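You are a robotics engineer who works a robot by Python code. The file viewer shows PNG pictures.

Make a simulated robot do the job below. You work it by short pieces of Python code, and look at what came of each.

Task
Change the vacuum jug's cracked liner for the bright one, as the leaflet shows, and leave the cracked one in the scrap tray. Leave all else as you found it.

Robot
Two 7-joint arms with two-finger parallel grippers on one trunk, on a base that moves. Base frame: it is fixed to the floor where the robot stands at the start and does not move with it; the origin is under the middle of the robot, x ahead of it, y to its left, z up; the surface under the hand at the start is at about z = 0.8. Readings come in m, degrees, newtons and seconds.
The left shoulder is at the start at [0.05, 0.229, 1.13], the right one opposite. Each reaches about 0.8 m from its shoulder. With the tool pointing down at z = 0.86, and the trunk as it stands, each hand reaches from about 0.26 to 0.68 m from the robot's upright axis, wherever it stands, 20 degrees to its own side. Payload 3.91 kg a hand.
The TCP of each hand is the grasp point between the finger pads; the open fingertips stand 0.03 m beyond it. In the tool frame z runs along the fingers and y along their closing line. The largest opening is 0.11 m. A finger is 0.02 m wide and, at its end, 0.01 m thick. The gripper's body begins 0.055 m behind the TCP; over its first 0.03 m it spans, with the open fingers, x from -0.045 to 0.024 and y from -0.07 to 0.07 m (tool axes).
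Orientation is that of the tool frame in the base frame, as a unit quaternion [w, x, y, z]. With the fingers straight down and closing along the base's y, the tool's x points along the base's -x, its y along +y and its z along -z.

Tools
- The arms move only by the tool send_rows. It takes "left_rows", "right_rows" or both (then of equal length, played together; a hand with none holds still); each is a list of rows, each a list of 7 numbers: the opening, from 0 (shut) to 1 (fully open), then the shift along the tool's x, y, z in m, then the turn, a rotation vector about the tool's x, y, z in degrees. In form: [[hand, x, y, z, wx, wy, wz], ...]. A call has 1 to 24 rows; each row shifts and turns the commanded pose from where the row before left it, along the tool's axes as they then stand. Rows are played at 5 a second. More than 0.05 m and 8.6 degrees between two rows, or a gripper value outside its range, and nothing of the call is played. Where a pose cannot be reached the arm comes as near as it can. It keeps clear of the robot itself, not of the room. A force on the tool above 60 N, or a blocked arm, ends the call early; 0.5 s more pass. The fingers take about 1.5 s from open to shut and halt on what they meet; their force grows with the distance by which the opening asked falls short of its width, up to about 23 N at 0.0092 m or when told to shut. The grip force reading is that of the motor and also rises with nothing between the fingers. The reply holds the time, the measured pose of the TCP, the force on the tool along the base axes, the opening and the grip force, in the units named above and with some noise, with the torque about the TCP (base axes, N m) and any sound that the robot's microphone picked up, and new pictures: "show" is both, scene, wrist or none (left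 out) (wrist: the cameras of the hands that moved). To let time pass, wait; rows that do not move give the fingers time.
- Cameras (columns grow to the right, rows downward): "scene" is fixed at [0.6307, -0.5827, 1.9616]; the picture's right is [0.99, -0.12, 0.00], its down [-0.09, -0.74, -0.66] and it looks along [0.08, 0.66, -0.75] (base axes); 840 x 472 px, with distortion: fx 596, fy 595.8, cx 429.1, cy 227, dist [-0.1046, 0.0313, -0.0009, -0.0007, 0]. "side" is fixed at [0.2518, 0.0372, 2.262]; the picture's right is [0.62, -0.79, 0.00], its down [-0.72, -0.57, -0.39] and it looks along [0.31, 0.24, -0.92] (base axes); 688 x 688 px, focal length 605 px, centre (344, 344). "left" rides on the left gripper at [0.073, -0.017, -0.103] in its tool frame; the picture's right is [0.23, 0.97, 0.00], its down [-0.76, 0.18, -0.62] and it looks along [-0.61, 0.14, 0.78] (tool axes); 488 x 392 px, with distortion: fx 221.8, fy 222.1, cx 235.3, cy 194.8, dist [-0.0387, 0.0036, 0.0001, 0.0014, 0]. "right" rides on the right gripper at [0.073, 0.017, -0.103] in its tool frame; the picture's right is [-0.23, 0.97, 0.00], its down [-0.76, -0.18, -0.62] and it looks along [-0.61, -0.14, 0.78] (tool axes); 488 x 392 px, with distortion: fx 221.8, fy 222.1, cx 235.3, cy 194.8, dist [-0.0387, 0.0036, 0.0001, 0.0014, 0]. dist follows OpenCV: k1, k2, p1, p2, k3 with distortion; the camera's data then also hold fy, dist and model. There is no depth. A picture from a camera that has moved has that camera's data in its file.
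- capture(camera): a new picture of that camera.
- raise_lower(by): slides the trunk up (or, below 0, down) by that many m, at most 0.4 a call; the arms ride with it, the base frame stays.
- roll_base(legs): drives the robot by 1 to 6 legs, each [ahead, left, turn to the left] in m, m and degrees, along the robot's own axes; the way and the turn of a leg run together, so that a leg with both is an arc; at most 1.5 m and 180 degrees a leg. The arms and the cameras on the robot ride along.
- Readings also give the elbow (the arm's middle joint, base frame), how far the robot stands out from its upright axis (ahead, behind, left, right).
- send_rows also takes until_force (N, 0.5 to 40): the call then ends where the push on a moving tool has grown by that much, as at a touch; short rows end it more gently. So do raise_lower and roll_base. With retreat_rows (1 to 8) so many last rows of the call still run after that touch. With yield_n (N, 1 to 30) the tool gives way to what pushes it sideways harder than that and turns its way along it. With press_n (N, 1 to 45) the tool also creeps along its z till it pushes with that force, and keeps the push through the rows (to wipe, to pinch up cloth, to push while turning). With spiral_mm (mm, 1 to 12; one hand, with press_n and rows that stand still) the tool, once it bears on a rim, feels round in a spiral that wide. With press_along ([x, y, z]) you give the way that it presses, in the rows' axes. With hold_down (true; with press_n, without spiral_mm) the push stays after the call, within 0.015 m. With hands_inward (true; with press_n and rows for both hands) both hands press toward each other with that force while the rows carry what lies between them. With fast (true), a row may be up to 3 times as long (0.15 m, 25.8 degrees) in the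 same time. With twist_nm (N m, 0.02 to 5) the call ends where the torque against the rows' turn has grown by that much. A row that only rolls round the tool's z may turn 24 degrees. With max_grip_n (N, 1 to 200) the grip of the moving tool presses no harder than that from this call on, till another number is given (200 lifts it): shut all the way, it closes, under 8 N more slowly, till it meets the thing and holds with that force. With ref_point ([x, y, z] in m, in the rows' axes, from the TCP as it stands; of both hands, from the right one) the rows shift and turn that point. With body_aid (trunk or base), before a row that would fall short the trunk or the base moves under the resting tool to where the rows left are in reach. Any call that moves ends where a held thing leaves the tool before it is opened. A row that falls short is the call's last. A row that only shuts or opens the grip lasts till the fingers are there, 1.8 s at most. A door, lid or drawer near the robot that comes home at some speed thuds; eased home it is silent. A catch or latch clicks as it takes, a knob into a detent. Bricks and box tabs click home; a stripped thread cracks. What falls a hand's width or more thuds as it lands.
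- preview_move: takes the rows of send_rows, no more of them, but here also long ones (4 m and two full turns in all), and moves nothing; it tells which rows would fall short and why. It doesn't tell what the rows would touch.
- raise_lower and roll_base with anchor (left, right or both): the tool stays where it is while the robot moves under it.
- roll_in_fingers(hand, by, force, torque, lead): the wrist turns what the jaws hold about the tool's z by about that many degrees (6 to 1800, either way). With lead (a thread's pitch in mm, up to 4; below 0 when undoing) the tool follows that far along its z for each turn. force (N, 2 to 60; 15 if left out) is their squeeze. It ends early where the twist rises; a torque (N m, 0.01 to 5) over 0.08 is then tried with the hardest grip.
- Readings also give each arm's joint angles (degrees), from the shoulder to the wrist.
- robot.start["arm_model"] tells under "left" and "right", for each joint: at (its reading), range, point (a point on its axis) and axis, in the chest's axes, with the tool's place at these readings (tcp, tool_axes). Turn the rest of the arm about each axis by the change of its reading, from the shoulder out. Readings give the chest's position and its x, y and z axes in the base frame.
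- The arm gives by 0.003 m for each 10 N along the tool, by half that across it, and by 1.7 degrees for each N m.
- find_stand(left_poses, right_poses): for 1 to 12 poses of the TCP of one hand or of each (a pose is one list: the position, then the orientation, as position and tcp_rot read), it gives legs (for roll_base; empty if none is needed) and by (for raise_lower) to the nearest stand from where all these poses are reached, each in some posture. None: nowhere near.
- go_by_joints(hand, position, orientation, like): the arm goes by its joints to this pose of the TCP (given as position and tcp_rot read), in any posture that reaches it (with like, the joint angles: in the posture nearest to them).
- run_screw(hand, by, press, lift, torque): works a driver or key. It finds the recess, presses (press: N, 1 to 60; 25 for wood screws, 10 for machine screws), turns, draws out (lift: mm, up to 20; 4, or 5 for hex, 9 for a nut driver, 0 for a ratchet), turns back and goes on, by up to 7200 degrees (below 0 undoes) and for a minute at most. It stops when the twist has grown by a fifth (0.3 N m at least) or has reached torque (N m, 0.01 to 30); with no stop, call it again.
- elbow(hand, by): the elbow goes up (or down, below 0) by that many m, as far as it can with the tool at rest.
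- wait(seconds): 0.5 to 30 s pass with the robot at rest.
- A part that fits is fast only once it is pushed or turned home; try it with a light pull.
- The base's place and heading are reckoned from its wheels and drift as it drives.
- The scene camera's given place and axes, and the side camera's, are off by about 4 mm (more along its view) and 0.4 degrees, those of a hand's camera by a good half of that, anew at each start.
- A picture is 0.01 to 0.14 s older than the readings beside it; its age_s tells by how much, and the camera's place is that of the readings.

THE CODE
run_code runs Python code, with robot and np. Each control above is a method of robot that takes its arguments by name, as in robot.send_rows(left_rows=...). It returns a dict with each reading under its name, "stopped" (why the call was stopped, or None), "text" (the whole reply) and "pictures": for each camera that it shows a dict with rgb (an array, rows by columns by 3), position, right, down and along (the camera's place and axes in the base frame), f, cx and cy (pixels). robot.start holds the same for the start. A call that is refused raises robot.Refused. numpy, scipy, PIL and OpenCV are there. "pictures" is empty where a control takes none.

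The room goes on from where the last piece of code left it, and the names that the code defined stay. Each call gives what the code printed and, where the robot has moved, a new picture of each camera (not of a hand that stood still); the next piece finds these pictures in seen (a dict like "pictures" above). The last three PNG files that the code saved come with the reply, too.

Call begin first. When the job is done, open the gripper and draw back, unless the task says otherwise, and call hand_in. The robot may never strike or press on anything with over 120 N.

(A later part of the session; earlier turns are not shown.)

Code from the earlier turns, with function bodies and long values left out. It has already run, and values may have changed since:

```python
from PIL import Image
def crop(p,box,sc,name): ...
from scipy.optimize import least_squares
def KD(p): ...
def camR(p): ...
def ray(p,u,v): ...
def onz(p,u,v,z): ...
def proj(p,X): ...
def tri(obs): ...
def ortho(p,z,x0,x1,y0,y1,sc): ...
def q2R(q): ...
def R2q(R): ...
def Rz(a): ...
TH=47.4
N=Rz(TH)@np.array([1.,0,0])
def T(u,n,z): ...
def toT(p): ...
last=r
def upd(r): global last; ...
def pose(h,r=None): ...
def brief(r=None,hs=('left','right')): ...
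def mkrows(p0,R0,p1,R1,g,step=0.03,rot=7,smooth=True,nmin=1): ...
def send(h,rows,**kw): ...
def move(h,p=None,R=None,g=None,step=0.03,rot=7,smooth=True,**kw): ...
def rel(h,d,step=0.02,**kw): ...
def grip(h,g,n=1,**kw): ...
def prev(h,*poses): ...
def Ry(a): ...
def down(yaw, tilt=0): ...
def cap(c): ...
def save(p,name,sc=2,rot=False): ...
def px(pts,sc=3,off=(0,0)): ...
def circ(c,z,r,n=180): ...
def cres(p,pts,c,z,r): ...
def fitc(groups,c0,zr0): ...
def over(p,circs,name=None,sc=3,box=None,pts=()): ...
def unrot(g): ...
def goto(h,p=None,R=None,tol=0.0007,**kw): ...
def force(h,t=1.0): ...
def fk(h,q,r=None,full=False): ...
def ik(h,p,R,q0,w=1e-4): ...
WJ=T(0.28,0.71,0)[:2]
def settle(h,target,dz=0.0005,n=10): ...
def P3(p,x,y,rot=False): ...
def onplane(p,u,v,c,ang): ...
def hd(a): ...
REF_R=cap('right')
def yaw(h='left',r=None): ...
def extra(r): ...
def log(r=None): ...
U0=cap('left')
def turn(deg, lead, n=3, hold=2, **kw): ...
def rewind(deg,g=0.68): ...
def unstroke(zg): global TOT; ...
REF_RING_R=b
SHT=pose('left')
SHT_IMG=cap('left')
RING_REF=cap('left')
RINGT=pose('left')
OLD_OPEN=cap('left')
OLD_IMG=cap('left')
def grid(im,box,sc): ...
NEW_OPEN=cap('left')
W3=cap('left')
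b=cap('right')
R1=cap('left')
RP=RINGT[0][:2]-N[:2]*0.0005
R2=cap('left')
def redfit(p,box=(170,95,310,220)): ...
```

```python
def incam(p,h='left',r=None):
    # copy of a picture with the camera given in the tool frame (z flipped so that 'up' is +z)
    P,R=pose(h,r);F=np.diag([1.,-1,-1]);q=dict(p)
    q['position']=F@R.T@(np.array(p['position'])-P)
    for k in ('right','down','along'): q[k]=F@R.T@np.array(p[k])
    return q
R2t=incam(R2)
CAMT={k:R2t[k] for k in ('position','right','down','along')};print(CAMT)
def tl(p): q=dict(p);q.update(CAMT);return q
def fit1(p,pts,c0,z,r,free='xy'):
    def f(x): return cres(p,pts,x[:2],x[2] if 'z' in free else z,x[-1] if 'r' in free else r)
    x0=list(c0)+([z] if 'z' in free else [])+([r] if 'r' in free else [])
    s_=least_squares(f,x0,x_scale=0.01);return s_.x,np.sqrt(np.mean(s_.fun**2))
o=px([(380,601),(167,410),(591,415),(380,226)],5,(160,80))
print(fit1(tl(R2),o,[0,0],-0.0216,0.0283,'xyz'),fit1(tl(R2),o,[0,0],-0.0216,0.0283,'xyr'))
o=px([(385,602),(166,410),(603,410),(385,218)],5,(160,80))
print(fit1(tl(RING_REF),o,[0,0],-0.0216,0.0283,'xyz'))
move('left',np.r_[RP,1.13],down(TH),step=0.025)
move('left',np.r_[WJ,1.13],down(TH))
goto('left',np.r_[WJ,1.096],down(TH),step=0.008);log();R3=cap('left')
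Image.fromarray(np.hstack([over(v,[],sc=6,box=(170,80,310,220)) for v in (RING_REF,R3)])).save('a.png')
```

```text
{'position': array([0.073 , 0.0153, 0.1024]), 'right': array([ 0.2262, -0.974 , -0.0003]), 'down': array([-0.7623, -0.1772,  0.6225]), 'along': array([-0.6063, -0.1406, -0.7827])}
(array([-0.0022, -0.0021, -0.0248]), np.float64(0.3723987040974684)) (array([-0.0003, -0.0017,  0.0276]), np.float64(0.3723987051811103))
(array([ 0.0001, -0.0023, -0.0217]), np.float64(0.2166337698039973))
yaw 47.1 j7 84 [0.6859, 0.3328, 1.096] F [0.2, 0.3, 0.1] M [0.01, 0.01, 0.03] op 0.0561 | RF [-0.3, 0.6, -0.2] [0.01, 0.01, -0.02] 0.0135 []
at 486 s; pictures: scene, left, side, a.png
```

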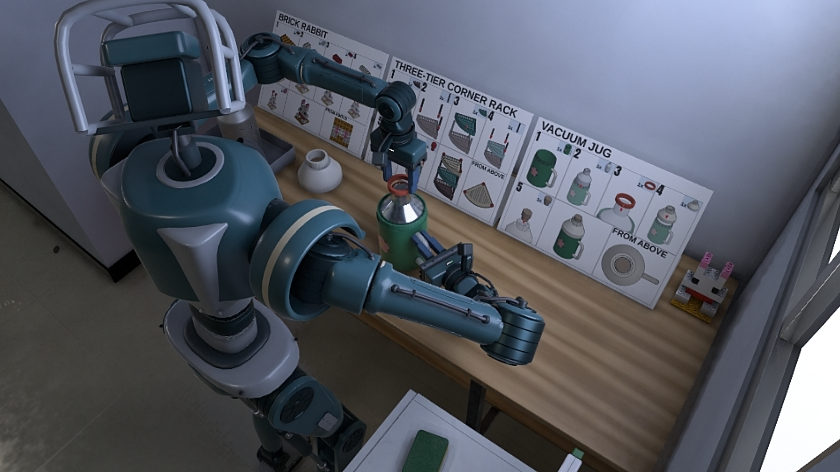

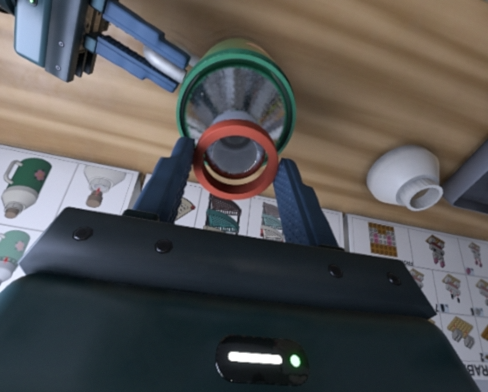

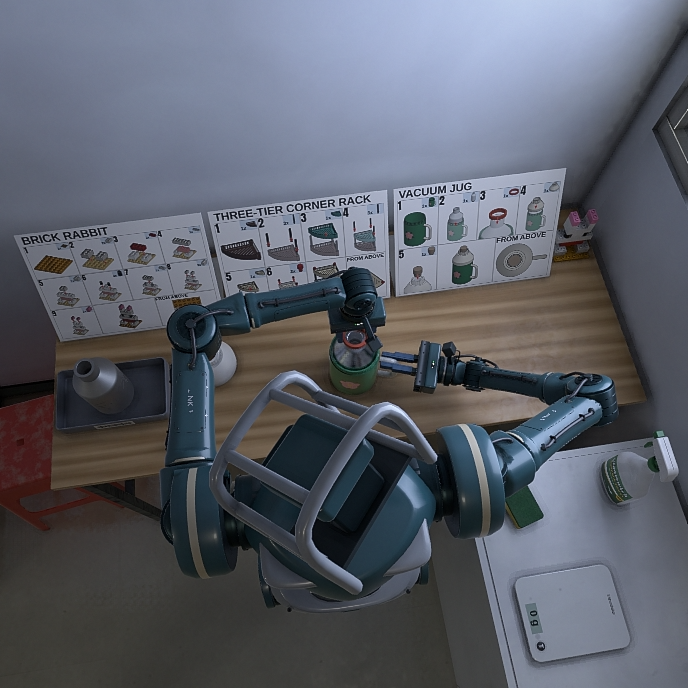

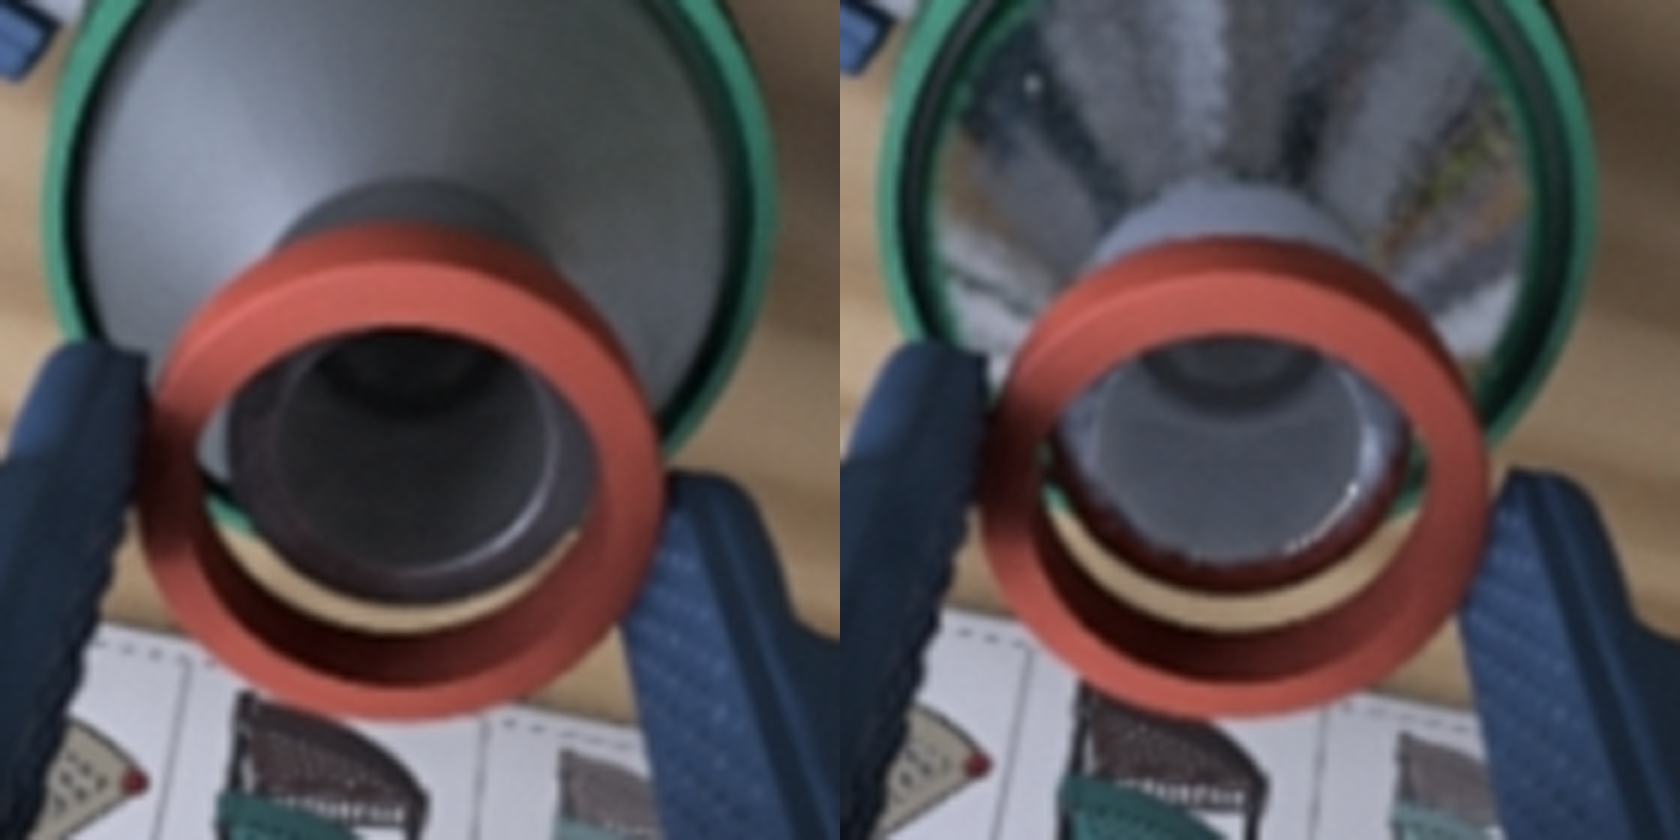

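```python
o=px([(213,440),(571,440),(395,594),(262,538),(525,545)],6,(170,80))
print('neck',fit1(tl(R3),o,[0,0],-0.039,0.0218,'xy'),fit1(tl(R3),o,[0,0],-0.039,0.0218,'xyz'))
o=px([(139,492),(650,495),(395,718),(395,271)],6,(170,80))
print('ring',fit1(tl(R3),o,[0,0],-0.0248,0.0283,'xy'),fit1(tl(R3),o,[0,0],-0.0248,0.0283,'xyz'))
o=px([(395,632),(240,550),(545,560)],6,(170,80))
print('ring inner bottom',fit1(tl(R3),o,[0,0],-0.036,0.0225,'xy'))
o=px([(193,490),(590,490),(395,683),(395,333)],6,(170,80))
print('ring inner top',fit1(tl(R3),o,[0,0],-0.0248,0.0225,'xyr'))
# old liner neck when gripped, to calibrate heights
o=px([(241,636),(535,632),(387,752),(387,506)],4,(140,20))
print('old neck in grip',fit1(tl(OLD_IMG),o,[0,0],-0.003,0.0218,'xyz'))
```

```text
neck (array([ 0.0004, -0.0014]), np.float64(0.664538307088631)) (array([-0.0026, -0.0021, -0.0432]), np.float64(0.31416049816064767))
ring (array([-0.002 , -0.0021]), np.float64(0.1505351767639184)) (array([-0.0021, -0.0021, -0.025 ]), np.float64(0.13737908402669172))
ring inner bottom (array([-0.0021, -0.0024]), np.float64(0.6397949243638106))
ring inner top (array([-0.0025, -0.0018,  0.0222]), np.float64(0.2165819692799572))
old neck in grip (array([ 0.0001, -0.0024, -0.0061]), np.float64(0.12967751980852713))
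at 486 s; pictures: none, as the robot has not moved
```

```python
send('left',[[0,0,0,0.001,0,0,0]]*16,until_force=3);log();R4=cap('left');b=cap('right')
Image.fromarray(np.hstack([over(v,[],sc=6,box=(170,80,310,220)) for v in (R3,R4)])).save('a.png')
```

```text
yaw 47.1 j7 84 [0.685, 0.3324, 1.0814] F [0.7, 0.4, 0.7] M [-0.04, 0.03, 0.03] op 0.0561 | RF [1.4, 0.0, -0.3] [0.03, 0.03, 0.03] 0.0135 []
at 490 s; pictures: scene, left, side, a.png
```

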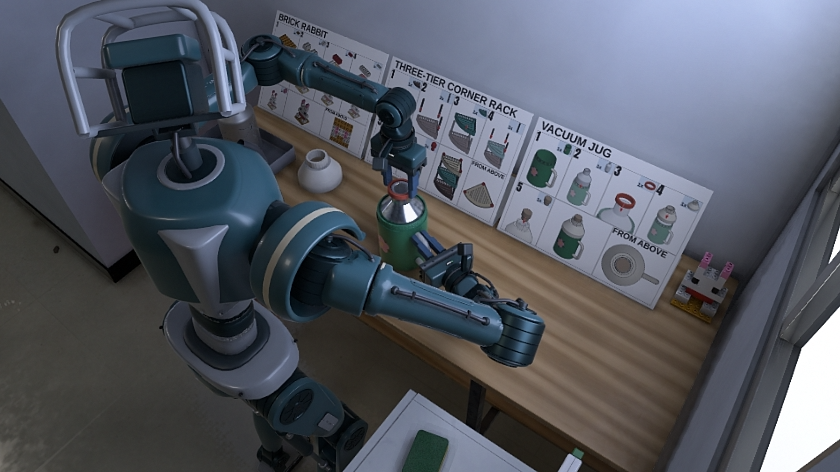

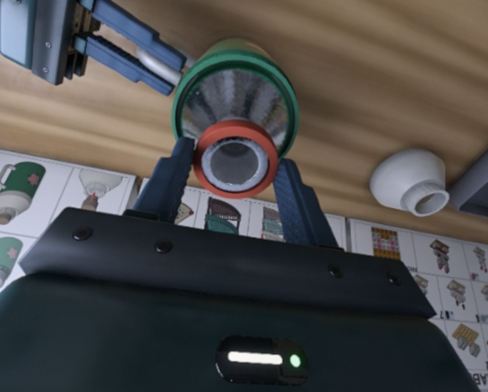

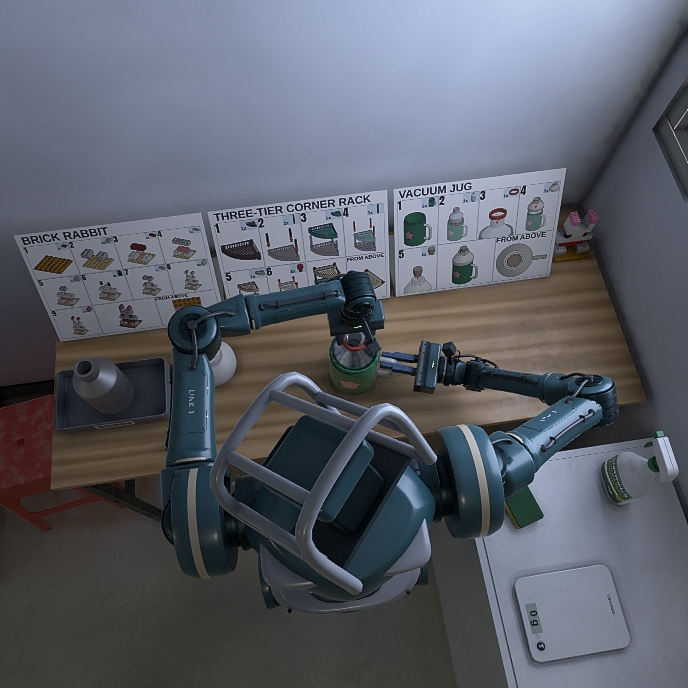

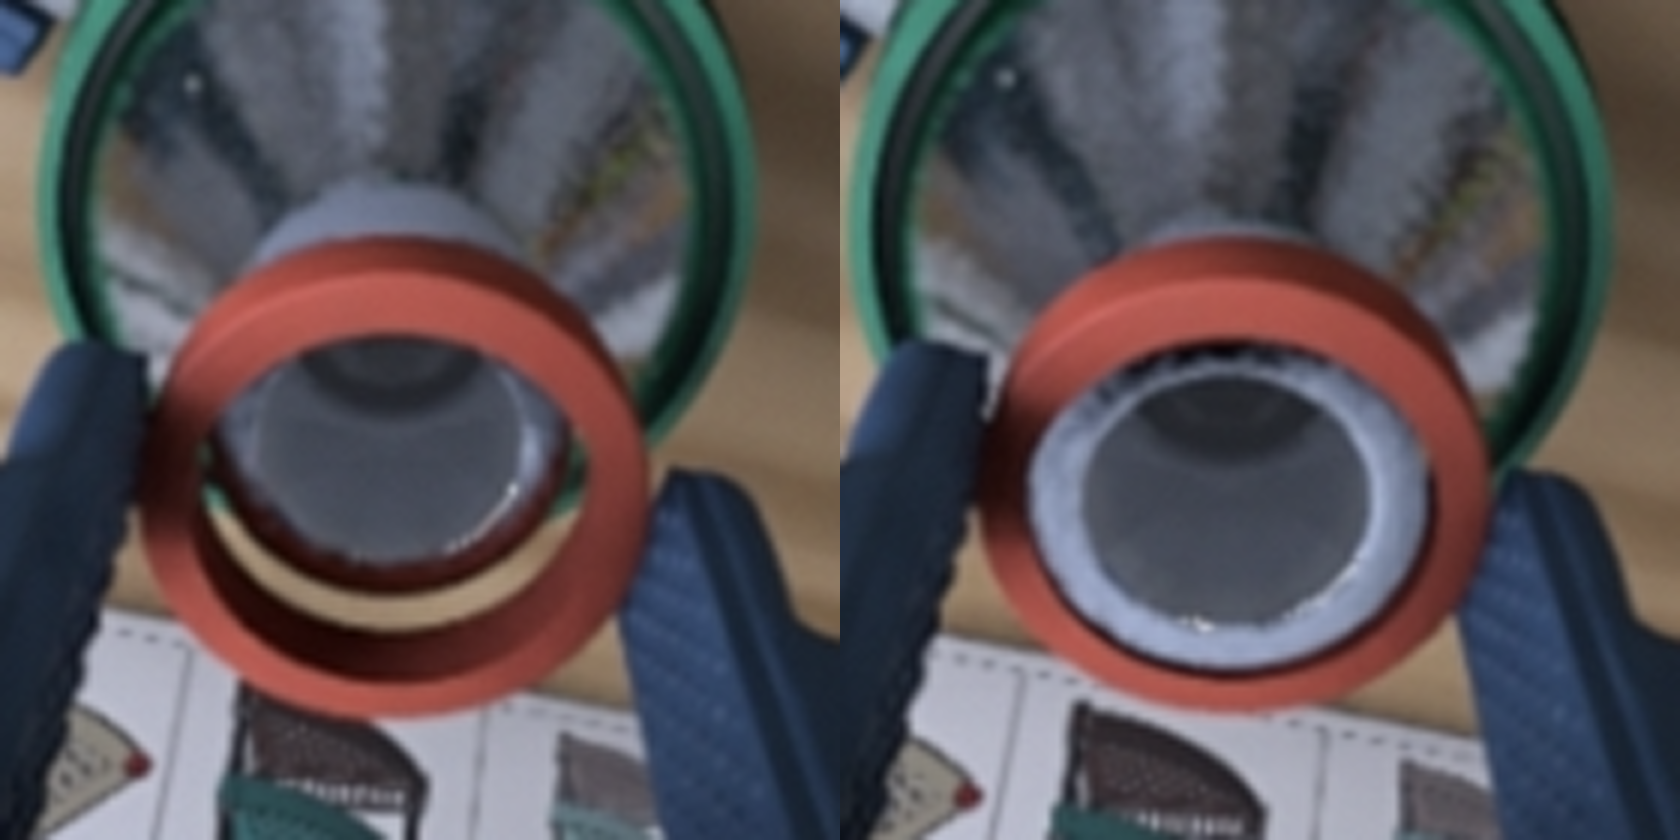

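```python
send('left',[[0,0,0,0.0015,0,0,0]]*10,until_force=3);log()
if not last['stopped']:
    send('left',[[0,0,0,0.001,0,0,0]]*14,until_force=3);log()
print(force('left'))
b0=cap('right')
if last['left_position'][2]<1.062:
    grip('left',0.56);grip('left',0.7)
    rel('left',[0,0,0.055],step=0.012);W4=cap('left')
b=cap('right')
Image.fromarray(np.hstack([i['rgb'][:150,130:320] for i in (REF_RING_R,b0,b)])).resize((1710,450),Image.LANCZOS).save('a.png')
```

```text
yaw 47.1 j7 85 [0.6854, 0.3336, 1.0663] F [0.0, -0.2, -0.2] M [-0.03, 0.01, 0.02] op 0.0561 | RF [0.3, -0.6, -1.3] [-0.04, 0.02, 0.0] 0.0135 []
STOP stopped in row 5 (left hand): the force on the tool changed by as much as was asked; the commanded pose now lies on the row's line, as far along as the tool got
yaw 47.1 j7 84 [0.6834, 0.3339, 1.0624] F [0.8, -1.1, -0.6] M [-0.02, 0.0, -0.01] op 0.0561 | RF [-0.3, 0.5, -0.2] [-0.01, 0.06, 0.04] 0.0135 ["stopped in row 5 (left hand): the force on the tool changed by as much as was asked; the commanded pose now lies on the row's line, as far along as the tool got"]
(array([ 0.1, -0.5, -0.6]), array([ 0.02, -0.01, -0.01]))
at 495 s; pictures: scene, left, side, a.png
```

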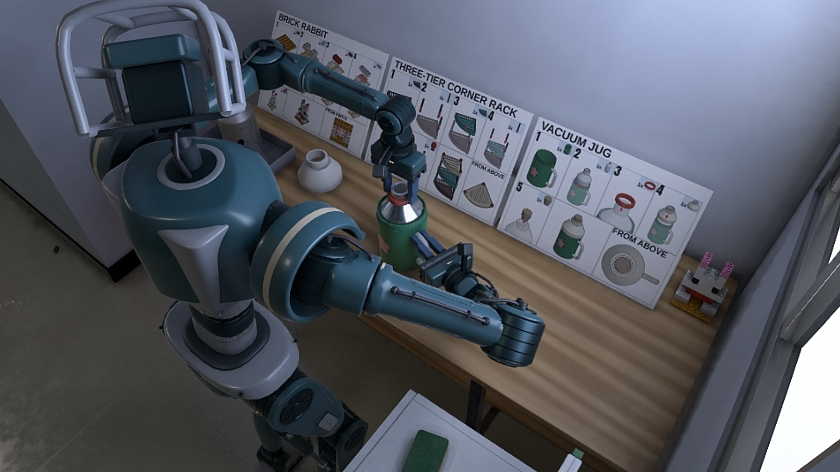

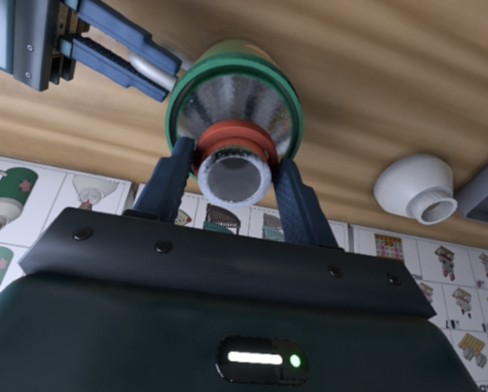

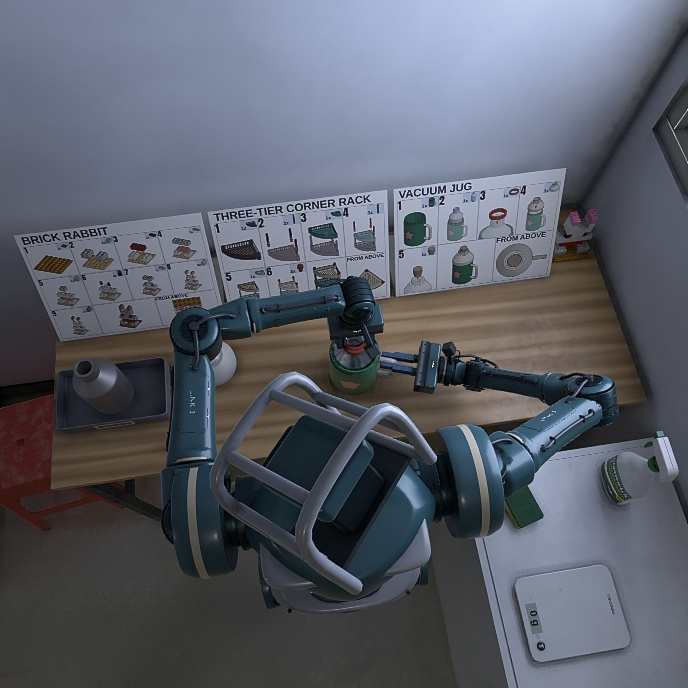

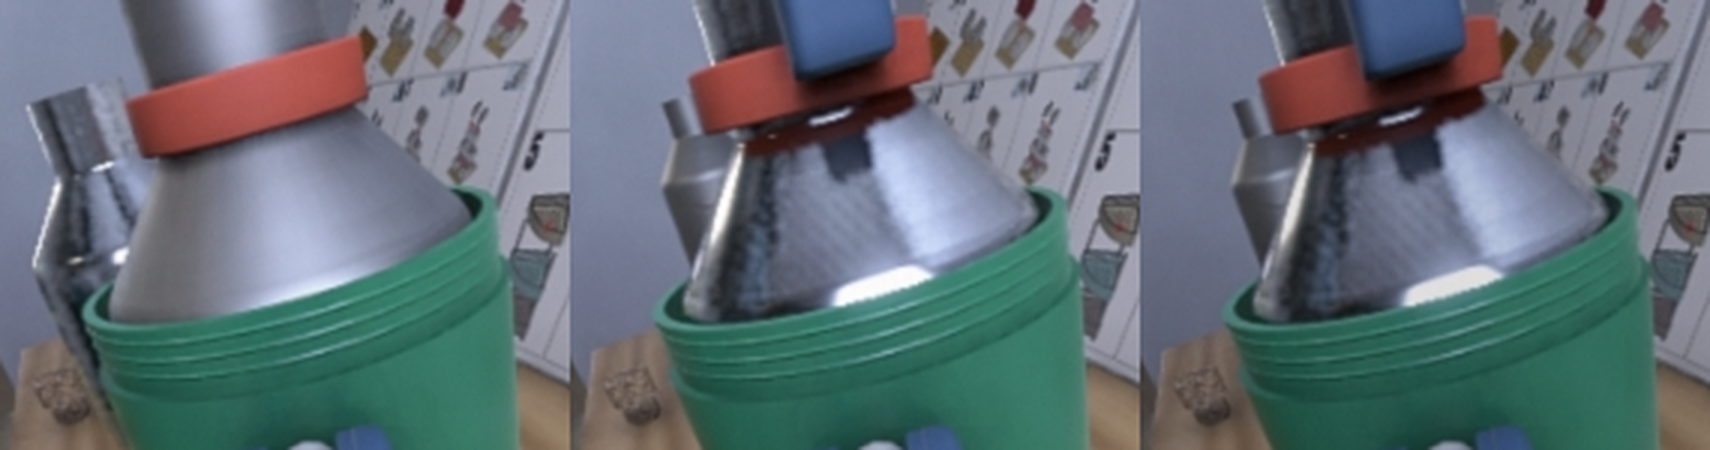

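```python
rel('left',[0.0015,-0.001,0]);log()
send('left',[[0,0,0,0.0007,0,0,0]]*12,until_force=3.5);log();print(force('left'))
b=cap('right')
Image.fromarray(np.hstack([i['rgb'][:150,130:320] for i in (REF_RING_R,b)])).resize((1520,600),Image.LANCZOS).save('a.png')
```

```text
yaw 47.1 j7 84 [0.6846, 0.334, 1.0628] F [0.2, -0.6, -0.4] M [-0.03, 0.01, 0.0] op 0.0561 | RF [-0.1, 0.7, 0.4] [0.04, 0.02, 0.04] 0.0135 []
STOP stopped in row 10 (left hand): the force on the tool changed by as much as was asked; the commanded pose now lies on the row's line, as far along as the tool got
yaw 47.1 j7 84 [0.6873, 0.3316, 1.0583] F [-1.0, 0.7, 0.7] M [0.05, 0.0, -0.02] op 0.0561 | RF [0.5, 0.6, 0.1] [0.01, -0.01, 0.01] 0.0135 ["stopped in row 10 (left hand): the force on the tool changed by as much as was asked; the commanded pose now lies on the row's line, as far along as the tool got"]
(array([ 0.8,  0.5, -0.3]), array([ 0.  , -0.01,  0.  ]))
at 499 s; pictures: scene, left, side, a.png
```

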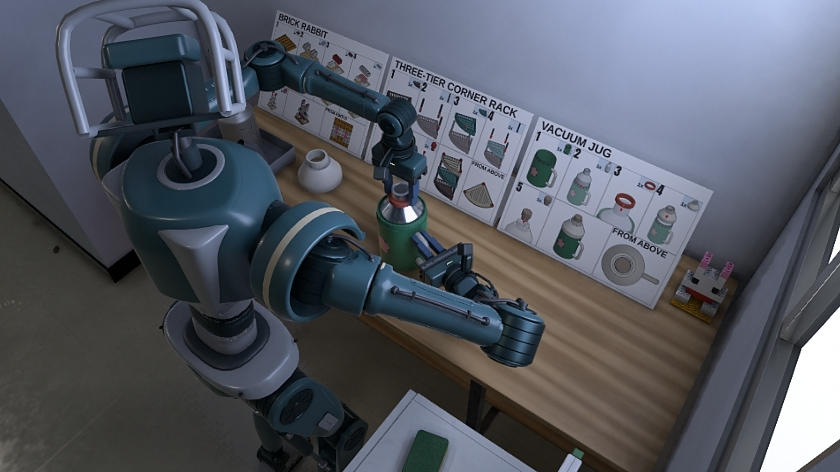

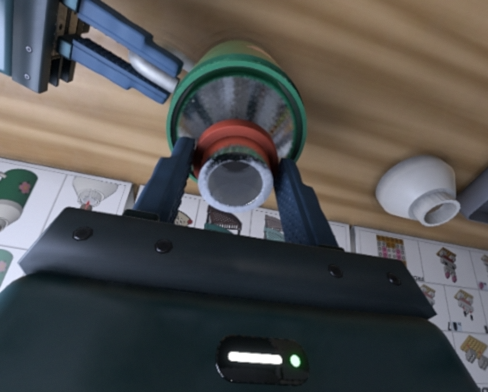

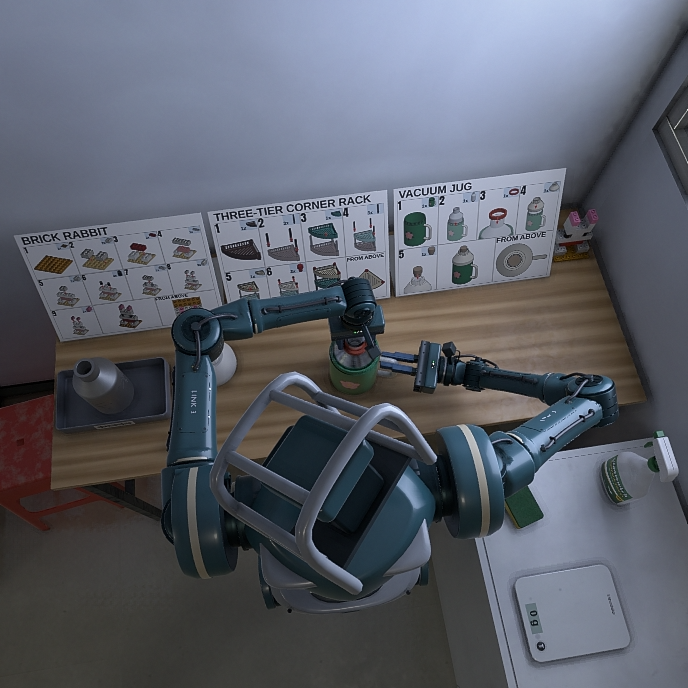

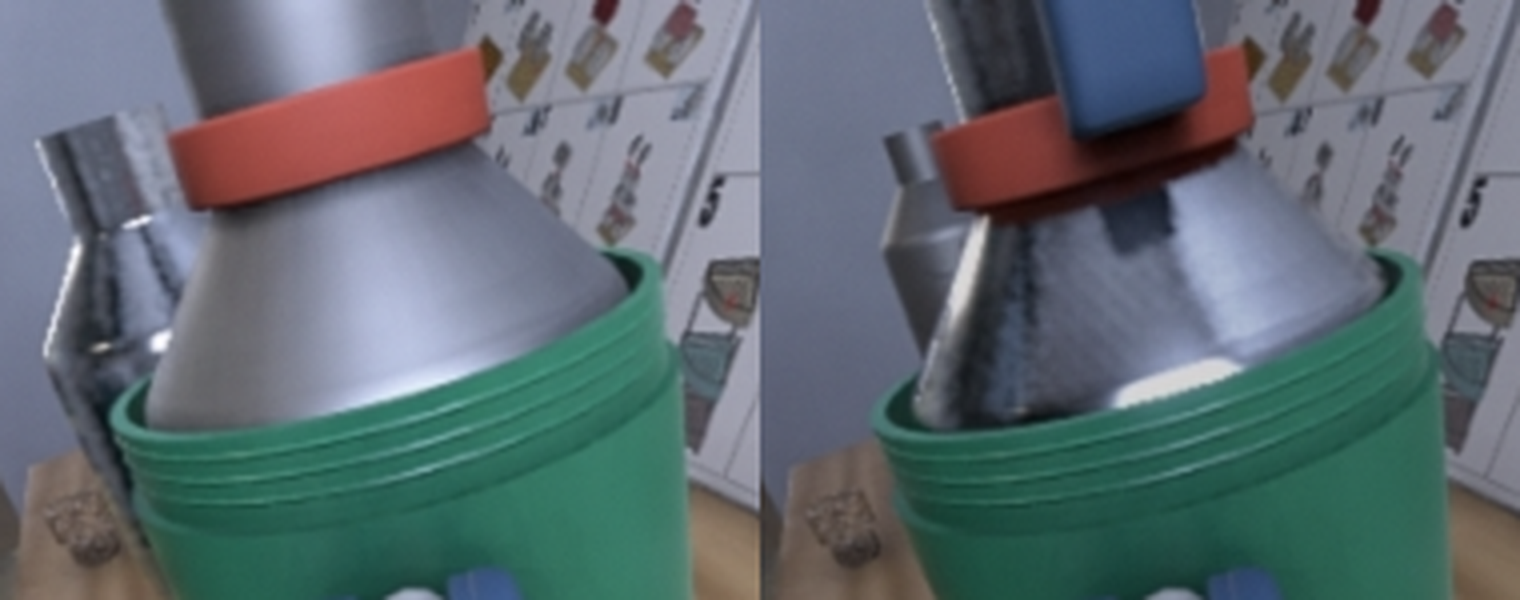

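```python
grip('left',0.56);grip('left',0.75,max_grip_n=200)
rel('left',[0,0,0.06],step=0.012);W4=cap('left');RING_NEW_R=cap('right')
move('left',np.r_[WJ,1.15],down(TH))
SP=SHT[0][:2]
move('left',np.r_[SP,1.14],down(TH))
goto('left',np.r_[SP,0.985],down(TH),step=0.02);log();print(toT(last['left_elbow']));H1=cap('left')
Image.fromarray(np.hstack([over(W4,[],sc=5,box=(160,10,320,190)),over(H1,[(SP,0.9145,0.028)],sc=5,box=(160,10,320,190))])).save('a.png')
```

```text
yaw 47.6 j7 47 [0.486, 0.6227, 0.9849] F [-0.3, 0.5, 0.9] M [-0.02, 0.02, -0.01] op 0.0819 | RF [-0.9, -0.7, -0.2] [0.04, 0.02, -0.01] 0.0135 []
[-0.2633  0.5752  1.2473]
at 510 s; pictures: scene, left, side, a.png
```

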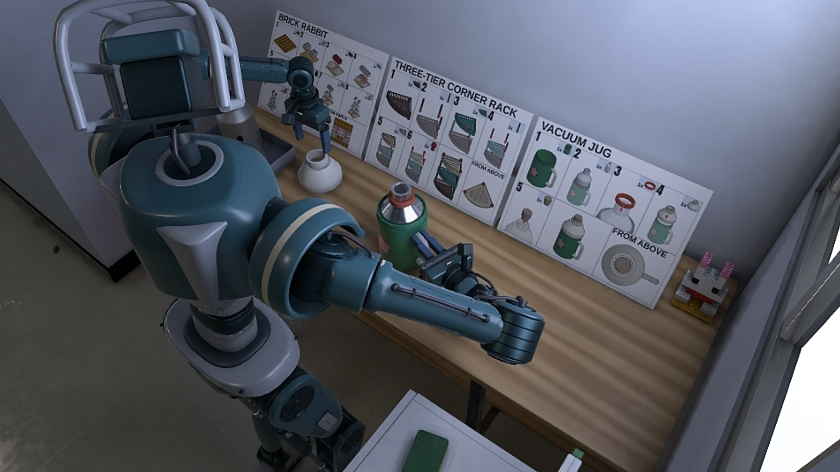

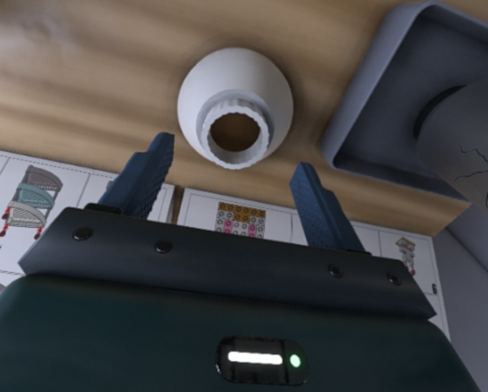

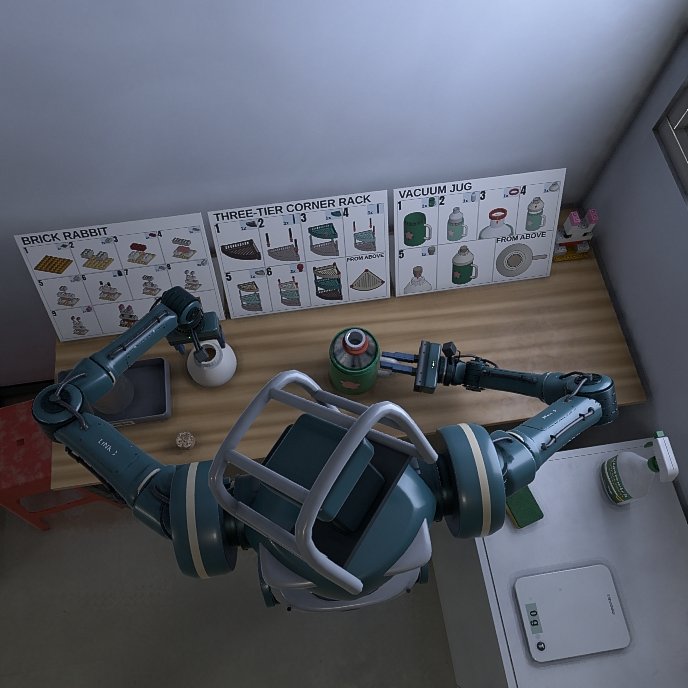

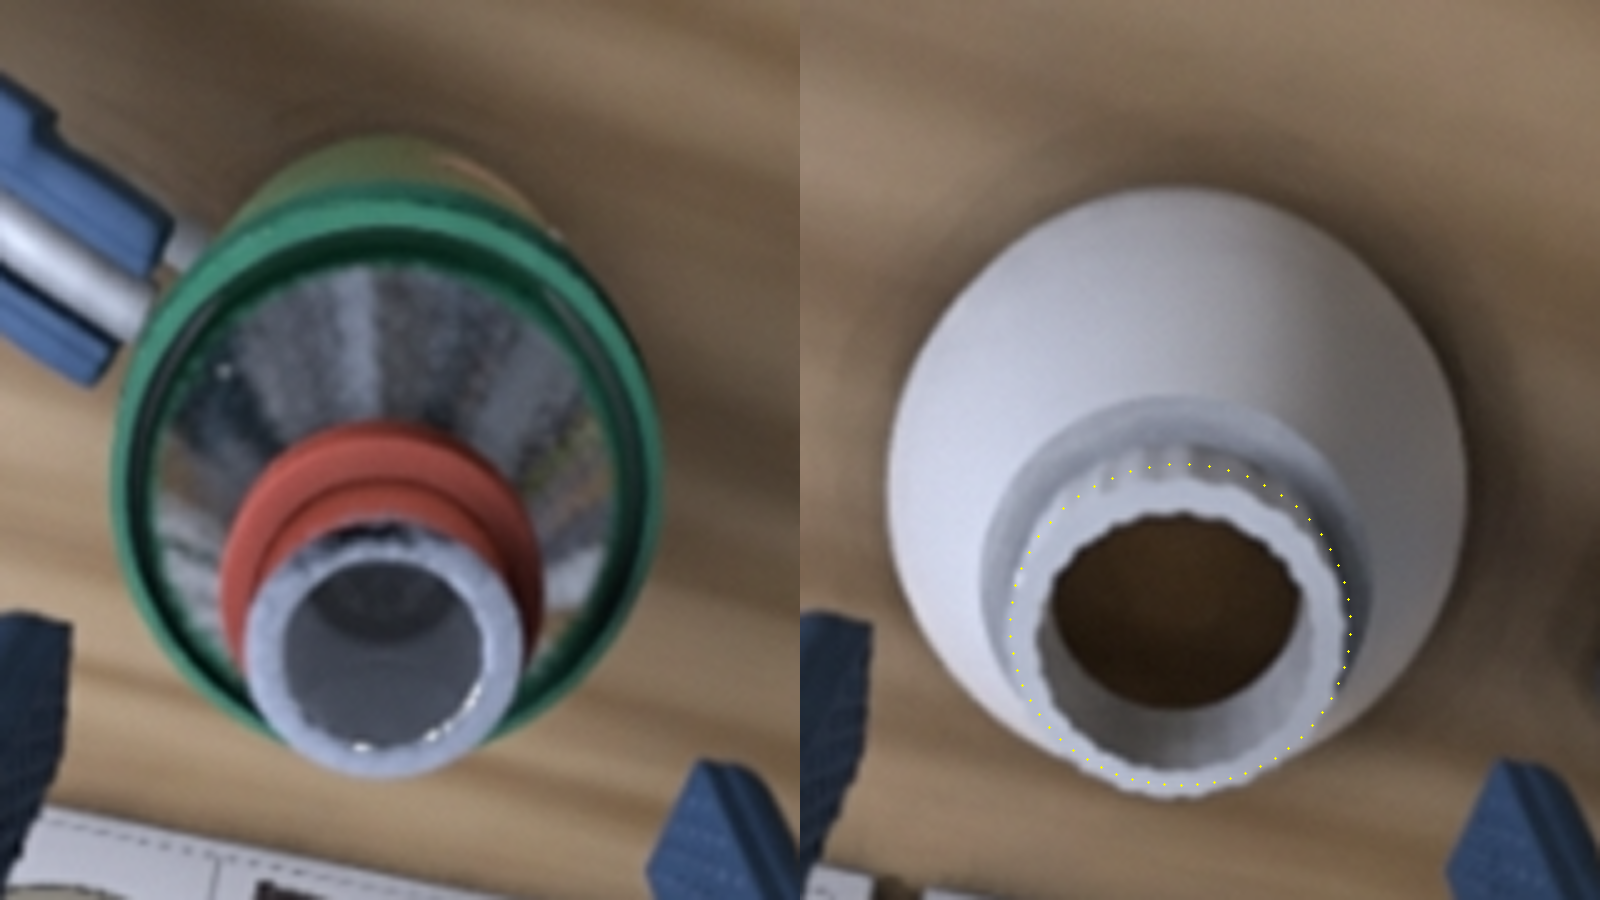

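```python
SP2=SP+N[:2]*0.001
goto('left',np.r_[SP2,0.95],down(TH),step=0.01)
goto('left',np.r_[SP2,0.930],down(TH),step=0.005);log();H2=cap('left')
def ov_t(p,circs,box=(170,90,310,225),sc=5): return over(tl(p),circs,sc=sc,box=box)
cc=[((0,-0.0021),-0.0185,0.0283)]
Image.fromarray(np.hstack([ov_t(v,cc,sc=4) for v in (U0,SHT_IMG,H2)])).save('a.png')
```

```text
yaw 47.4 j7 46 [0.4876, 0.6264, 0.93] F [0.1, -0.5, 0.1] M [0.0, 0.03, -0.01] op 0.0819 | RF [0.3, -2.2, 0.6] [-0.23, -0.11, -0.02] 0.0135 []
at 516 s; pictures: scene, right, left, side, a.png
```

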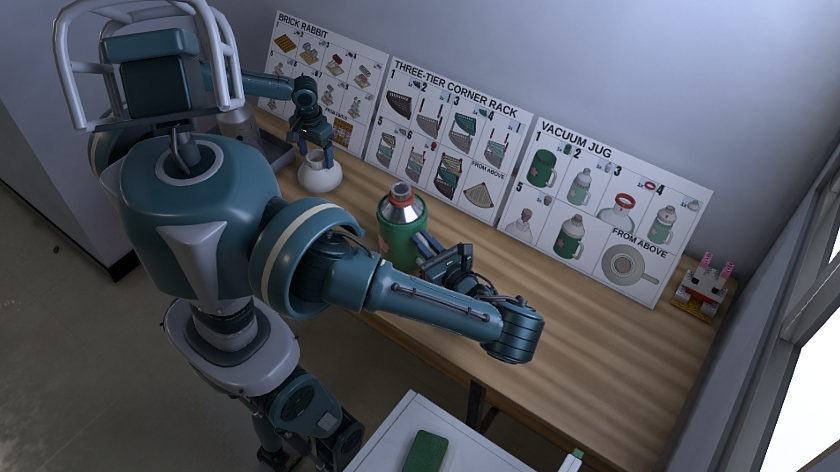

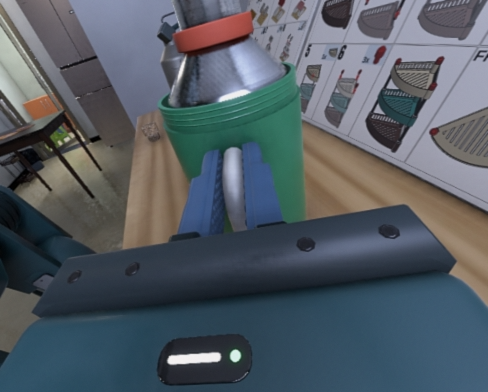

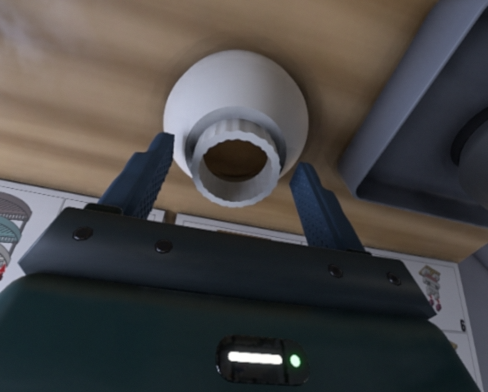

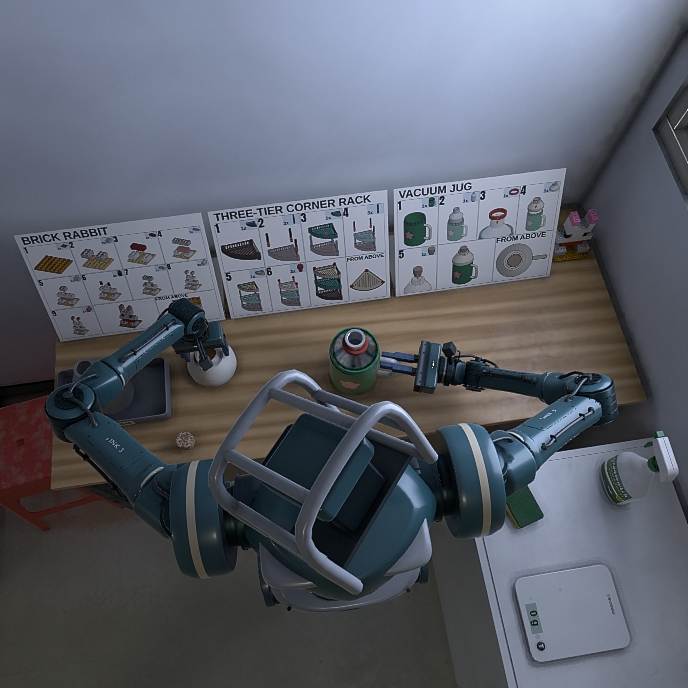

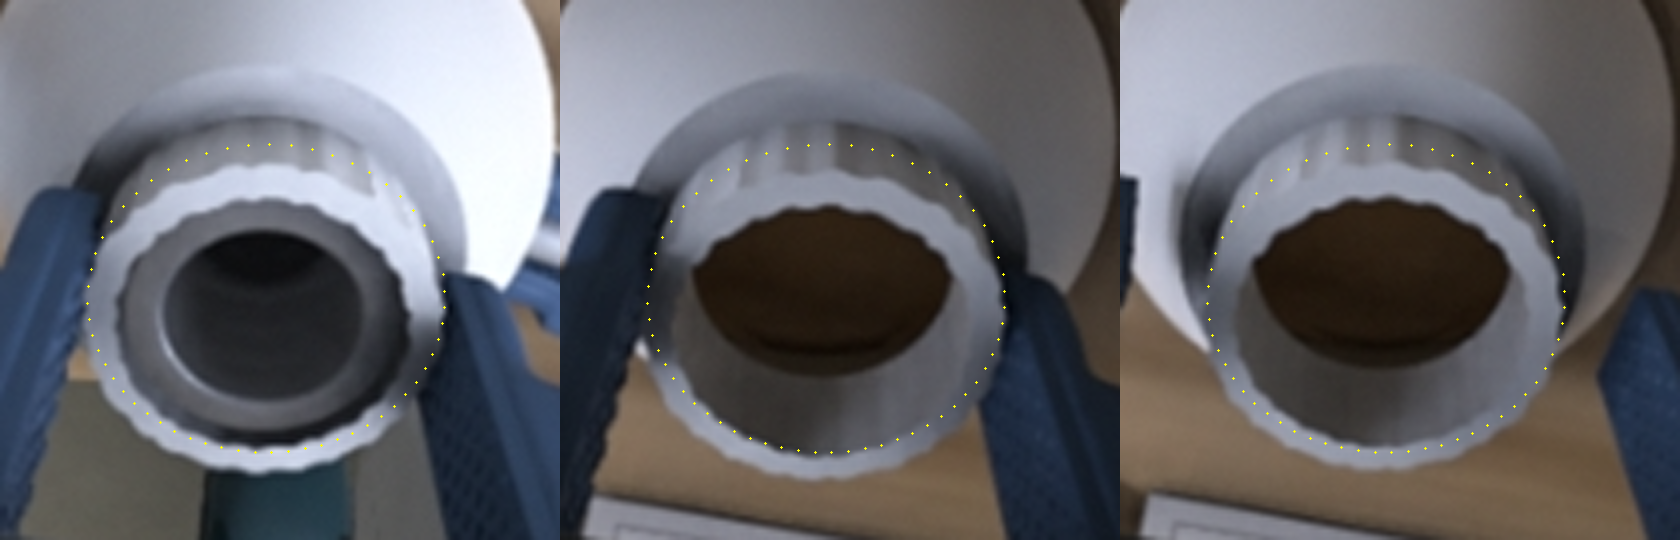

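```python
grip('left',0.56);grip('left',0,3);log();print(last['left_finger_force'])
rel('left',[0,0,0.03],step=0.008);H3=cap('left')
move('left',np.r_[SP2,1.18],down(TH),step=0.025)
move('left',np.r_[WJ,1.18],down(120),step=0.025)
WJ3=WJ+np.array([0.0004,0.0002])
goto('left',np.r_[WJ3,1.16],down(120),step=0.01)
move('left',np.r_[WJ3,1.11],down(120),step=0.004,until_force=3);log()
goto('left',np.r_[WJ3,1.099],down(120),step=0.002,until_force=3);log();H4=cap('left');b=cap('right')
Image.fromarray(np.hstack([ov_t(v,cc,sc=6) for v in (H3,H4)])).save('a.png')
Image.fromarray(np.hstack([i['rgb'][:170,120:330] for i in (REF_R,b)])).resize((1680,680),Image.LANCZOS).save('b.png')
```

```text
yaw 47.4 j7 46 [0.4876, 0.6261, 0.93] F [-0.1, 0.9, 0.0] M [0.01, 0.03, 0.0] op 0.056 | RF [0.6, -0.5, 0.7] [0.17, 0.04, -0.03] 0.0135 []
22.9
yaw 119.9 j7 156 [0.6883, 0.3335, 1.1119] F [-0.6, 0.6, -0.6] M [0.0, -0.05, 0.03] op 0.056 | RF [-0.9, 0.4, 0.2] [0.0, 0.04, 0.0] 0.0135 []
yaw 120.0 j7 156 [0.687, 0.3328, 1.0991] F [0.6, 0.0, -0.7] M [0.05, 0.02, -0.04] op 0.0558 | RF [-0.2, -0.3, -0.4] [0.01, 0.0, -0.04] 0.0135 []
at 535 s; pictures: scene, left, side, a.png, b.png
```

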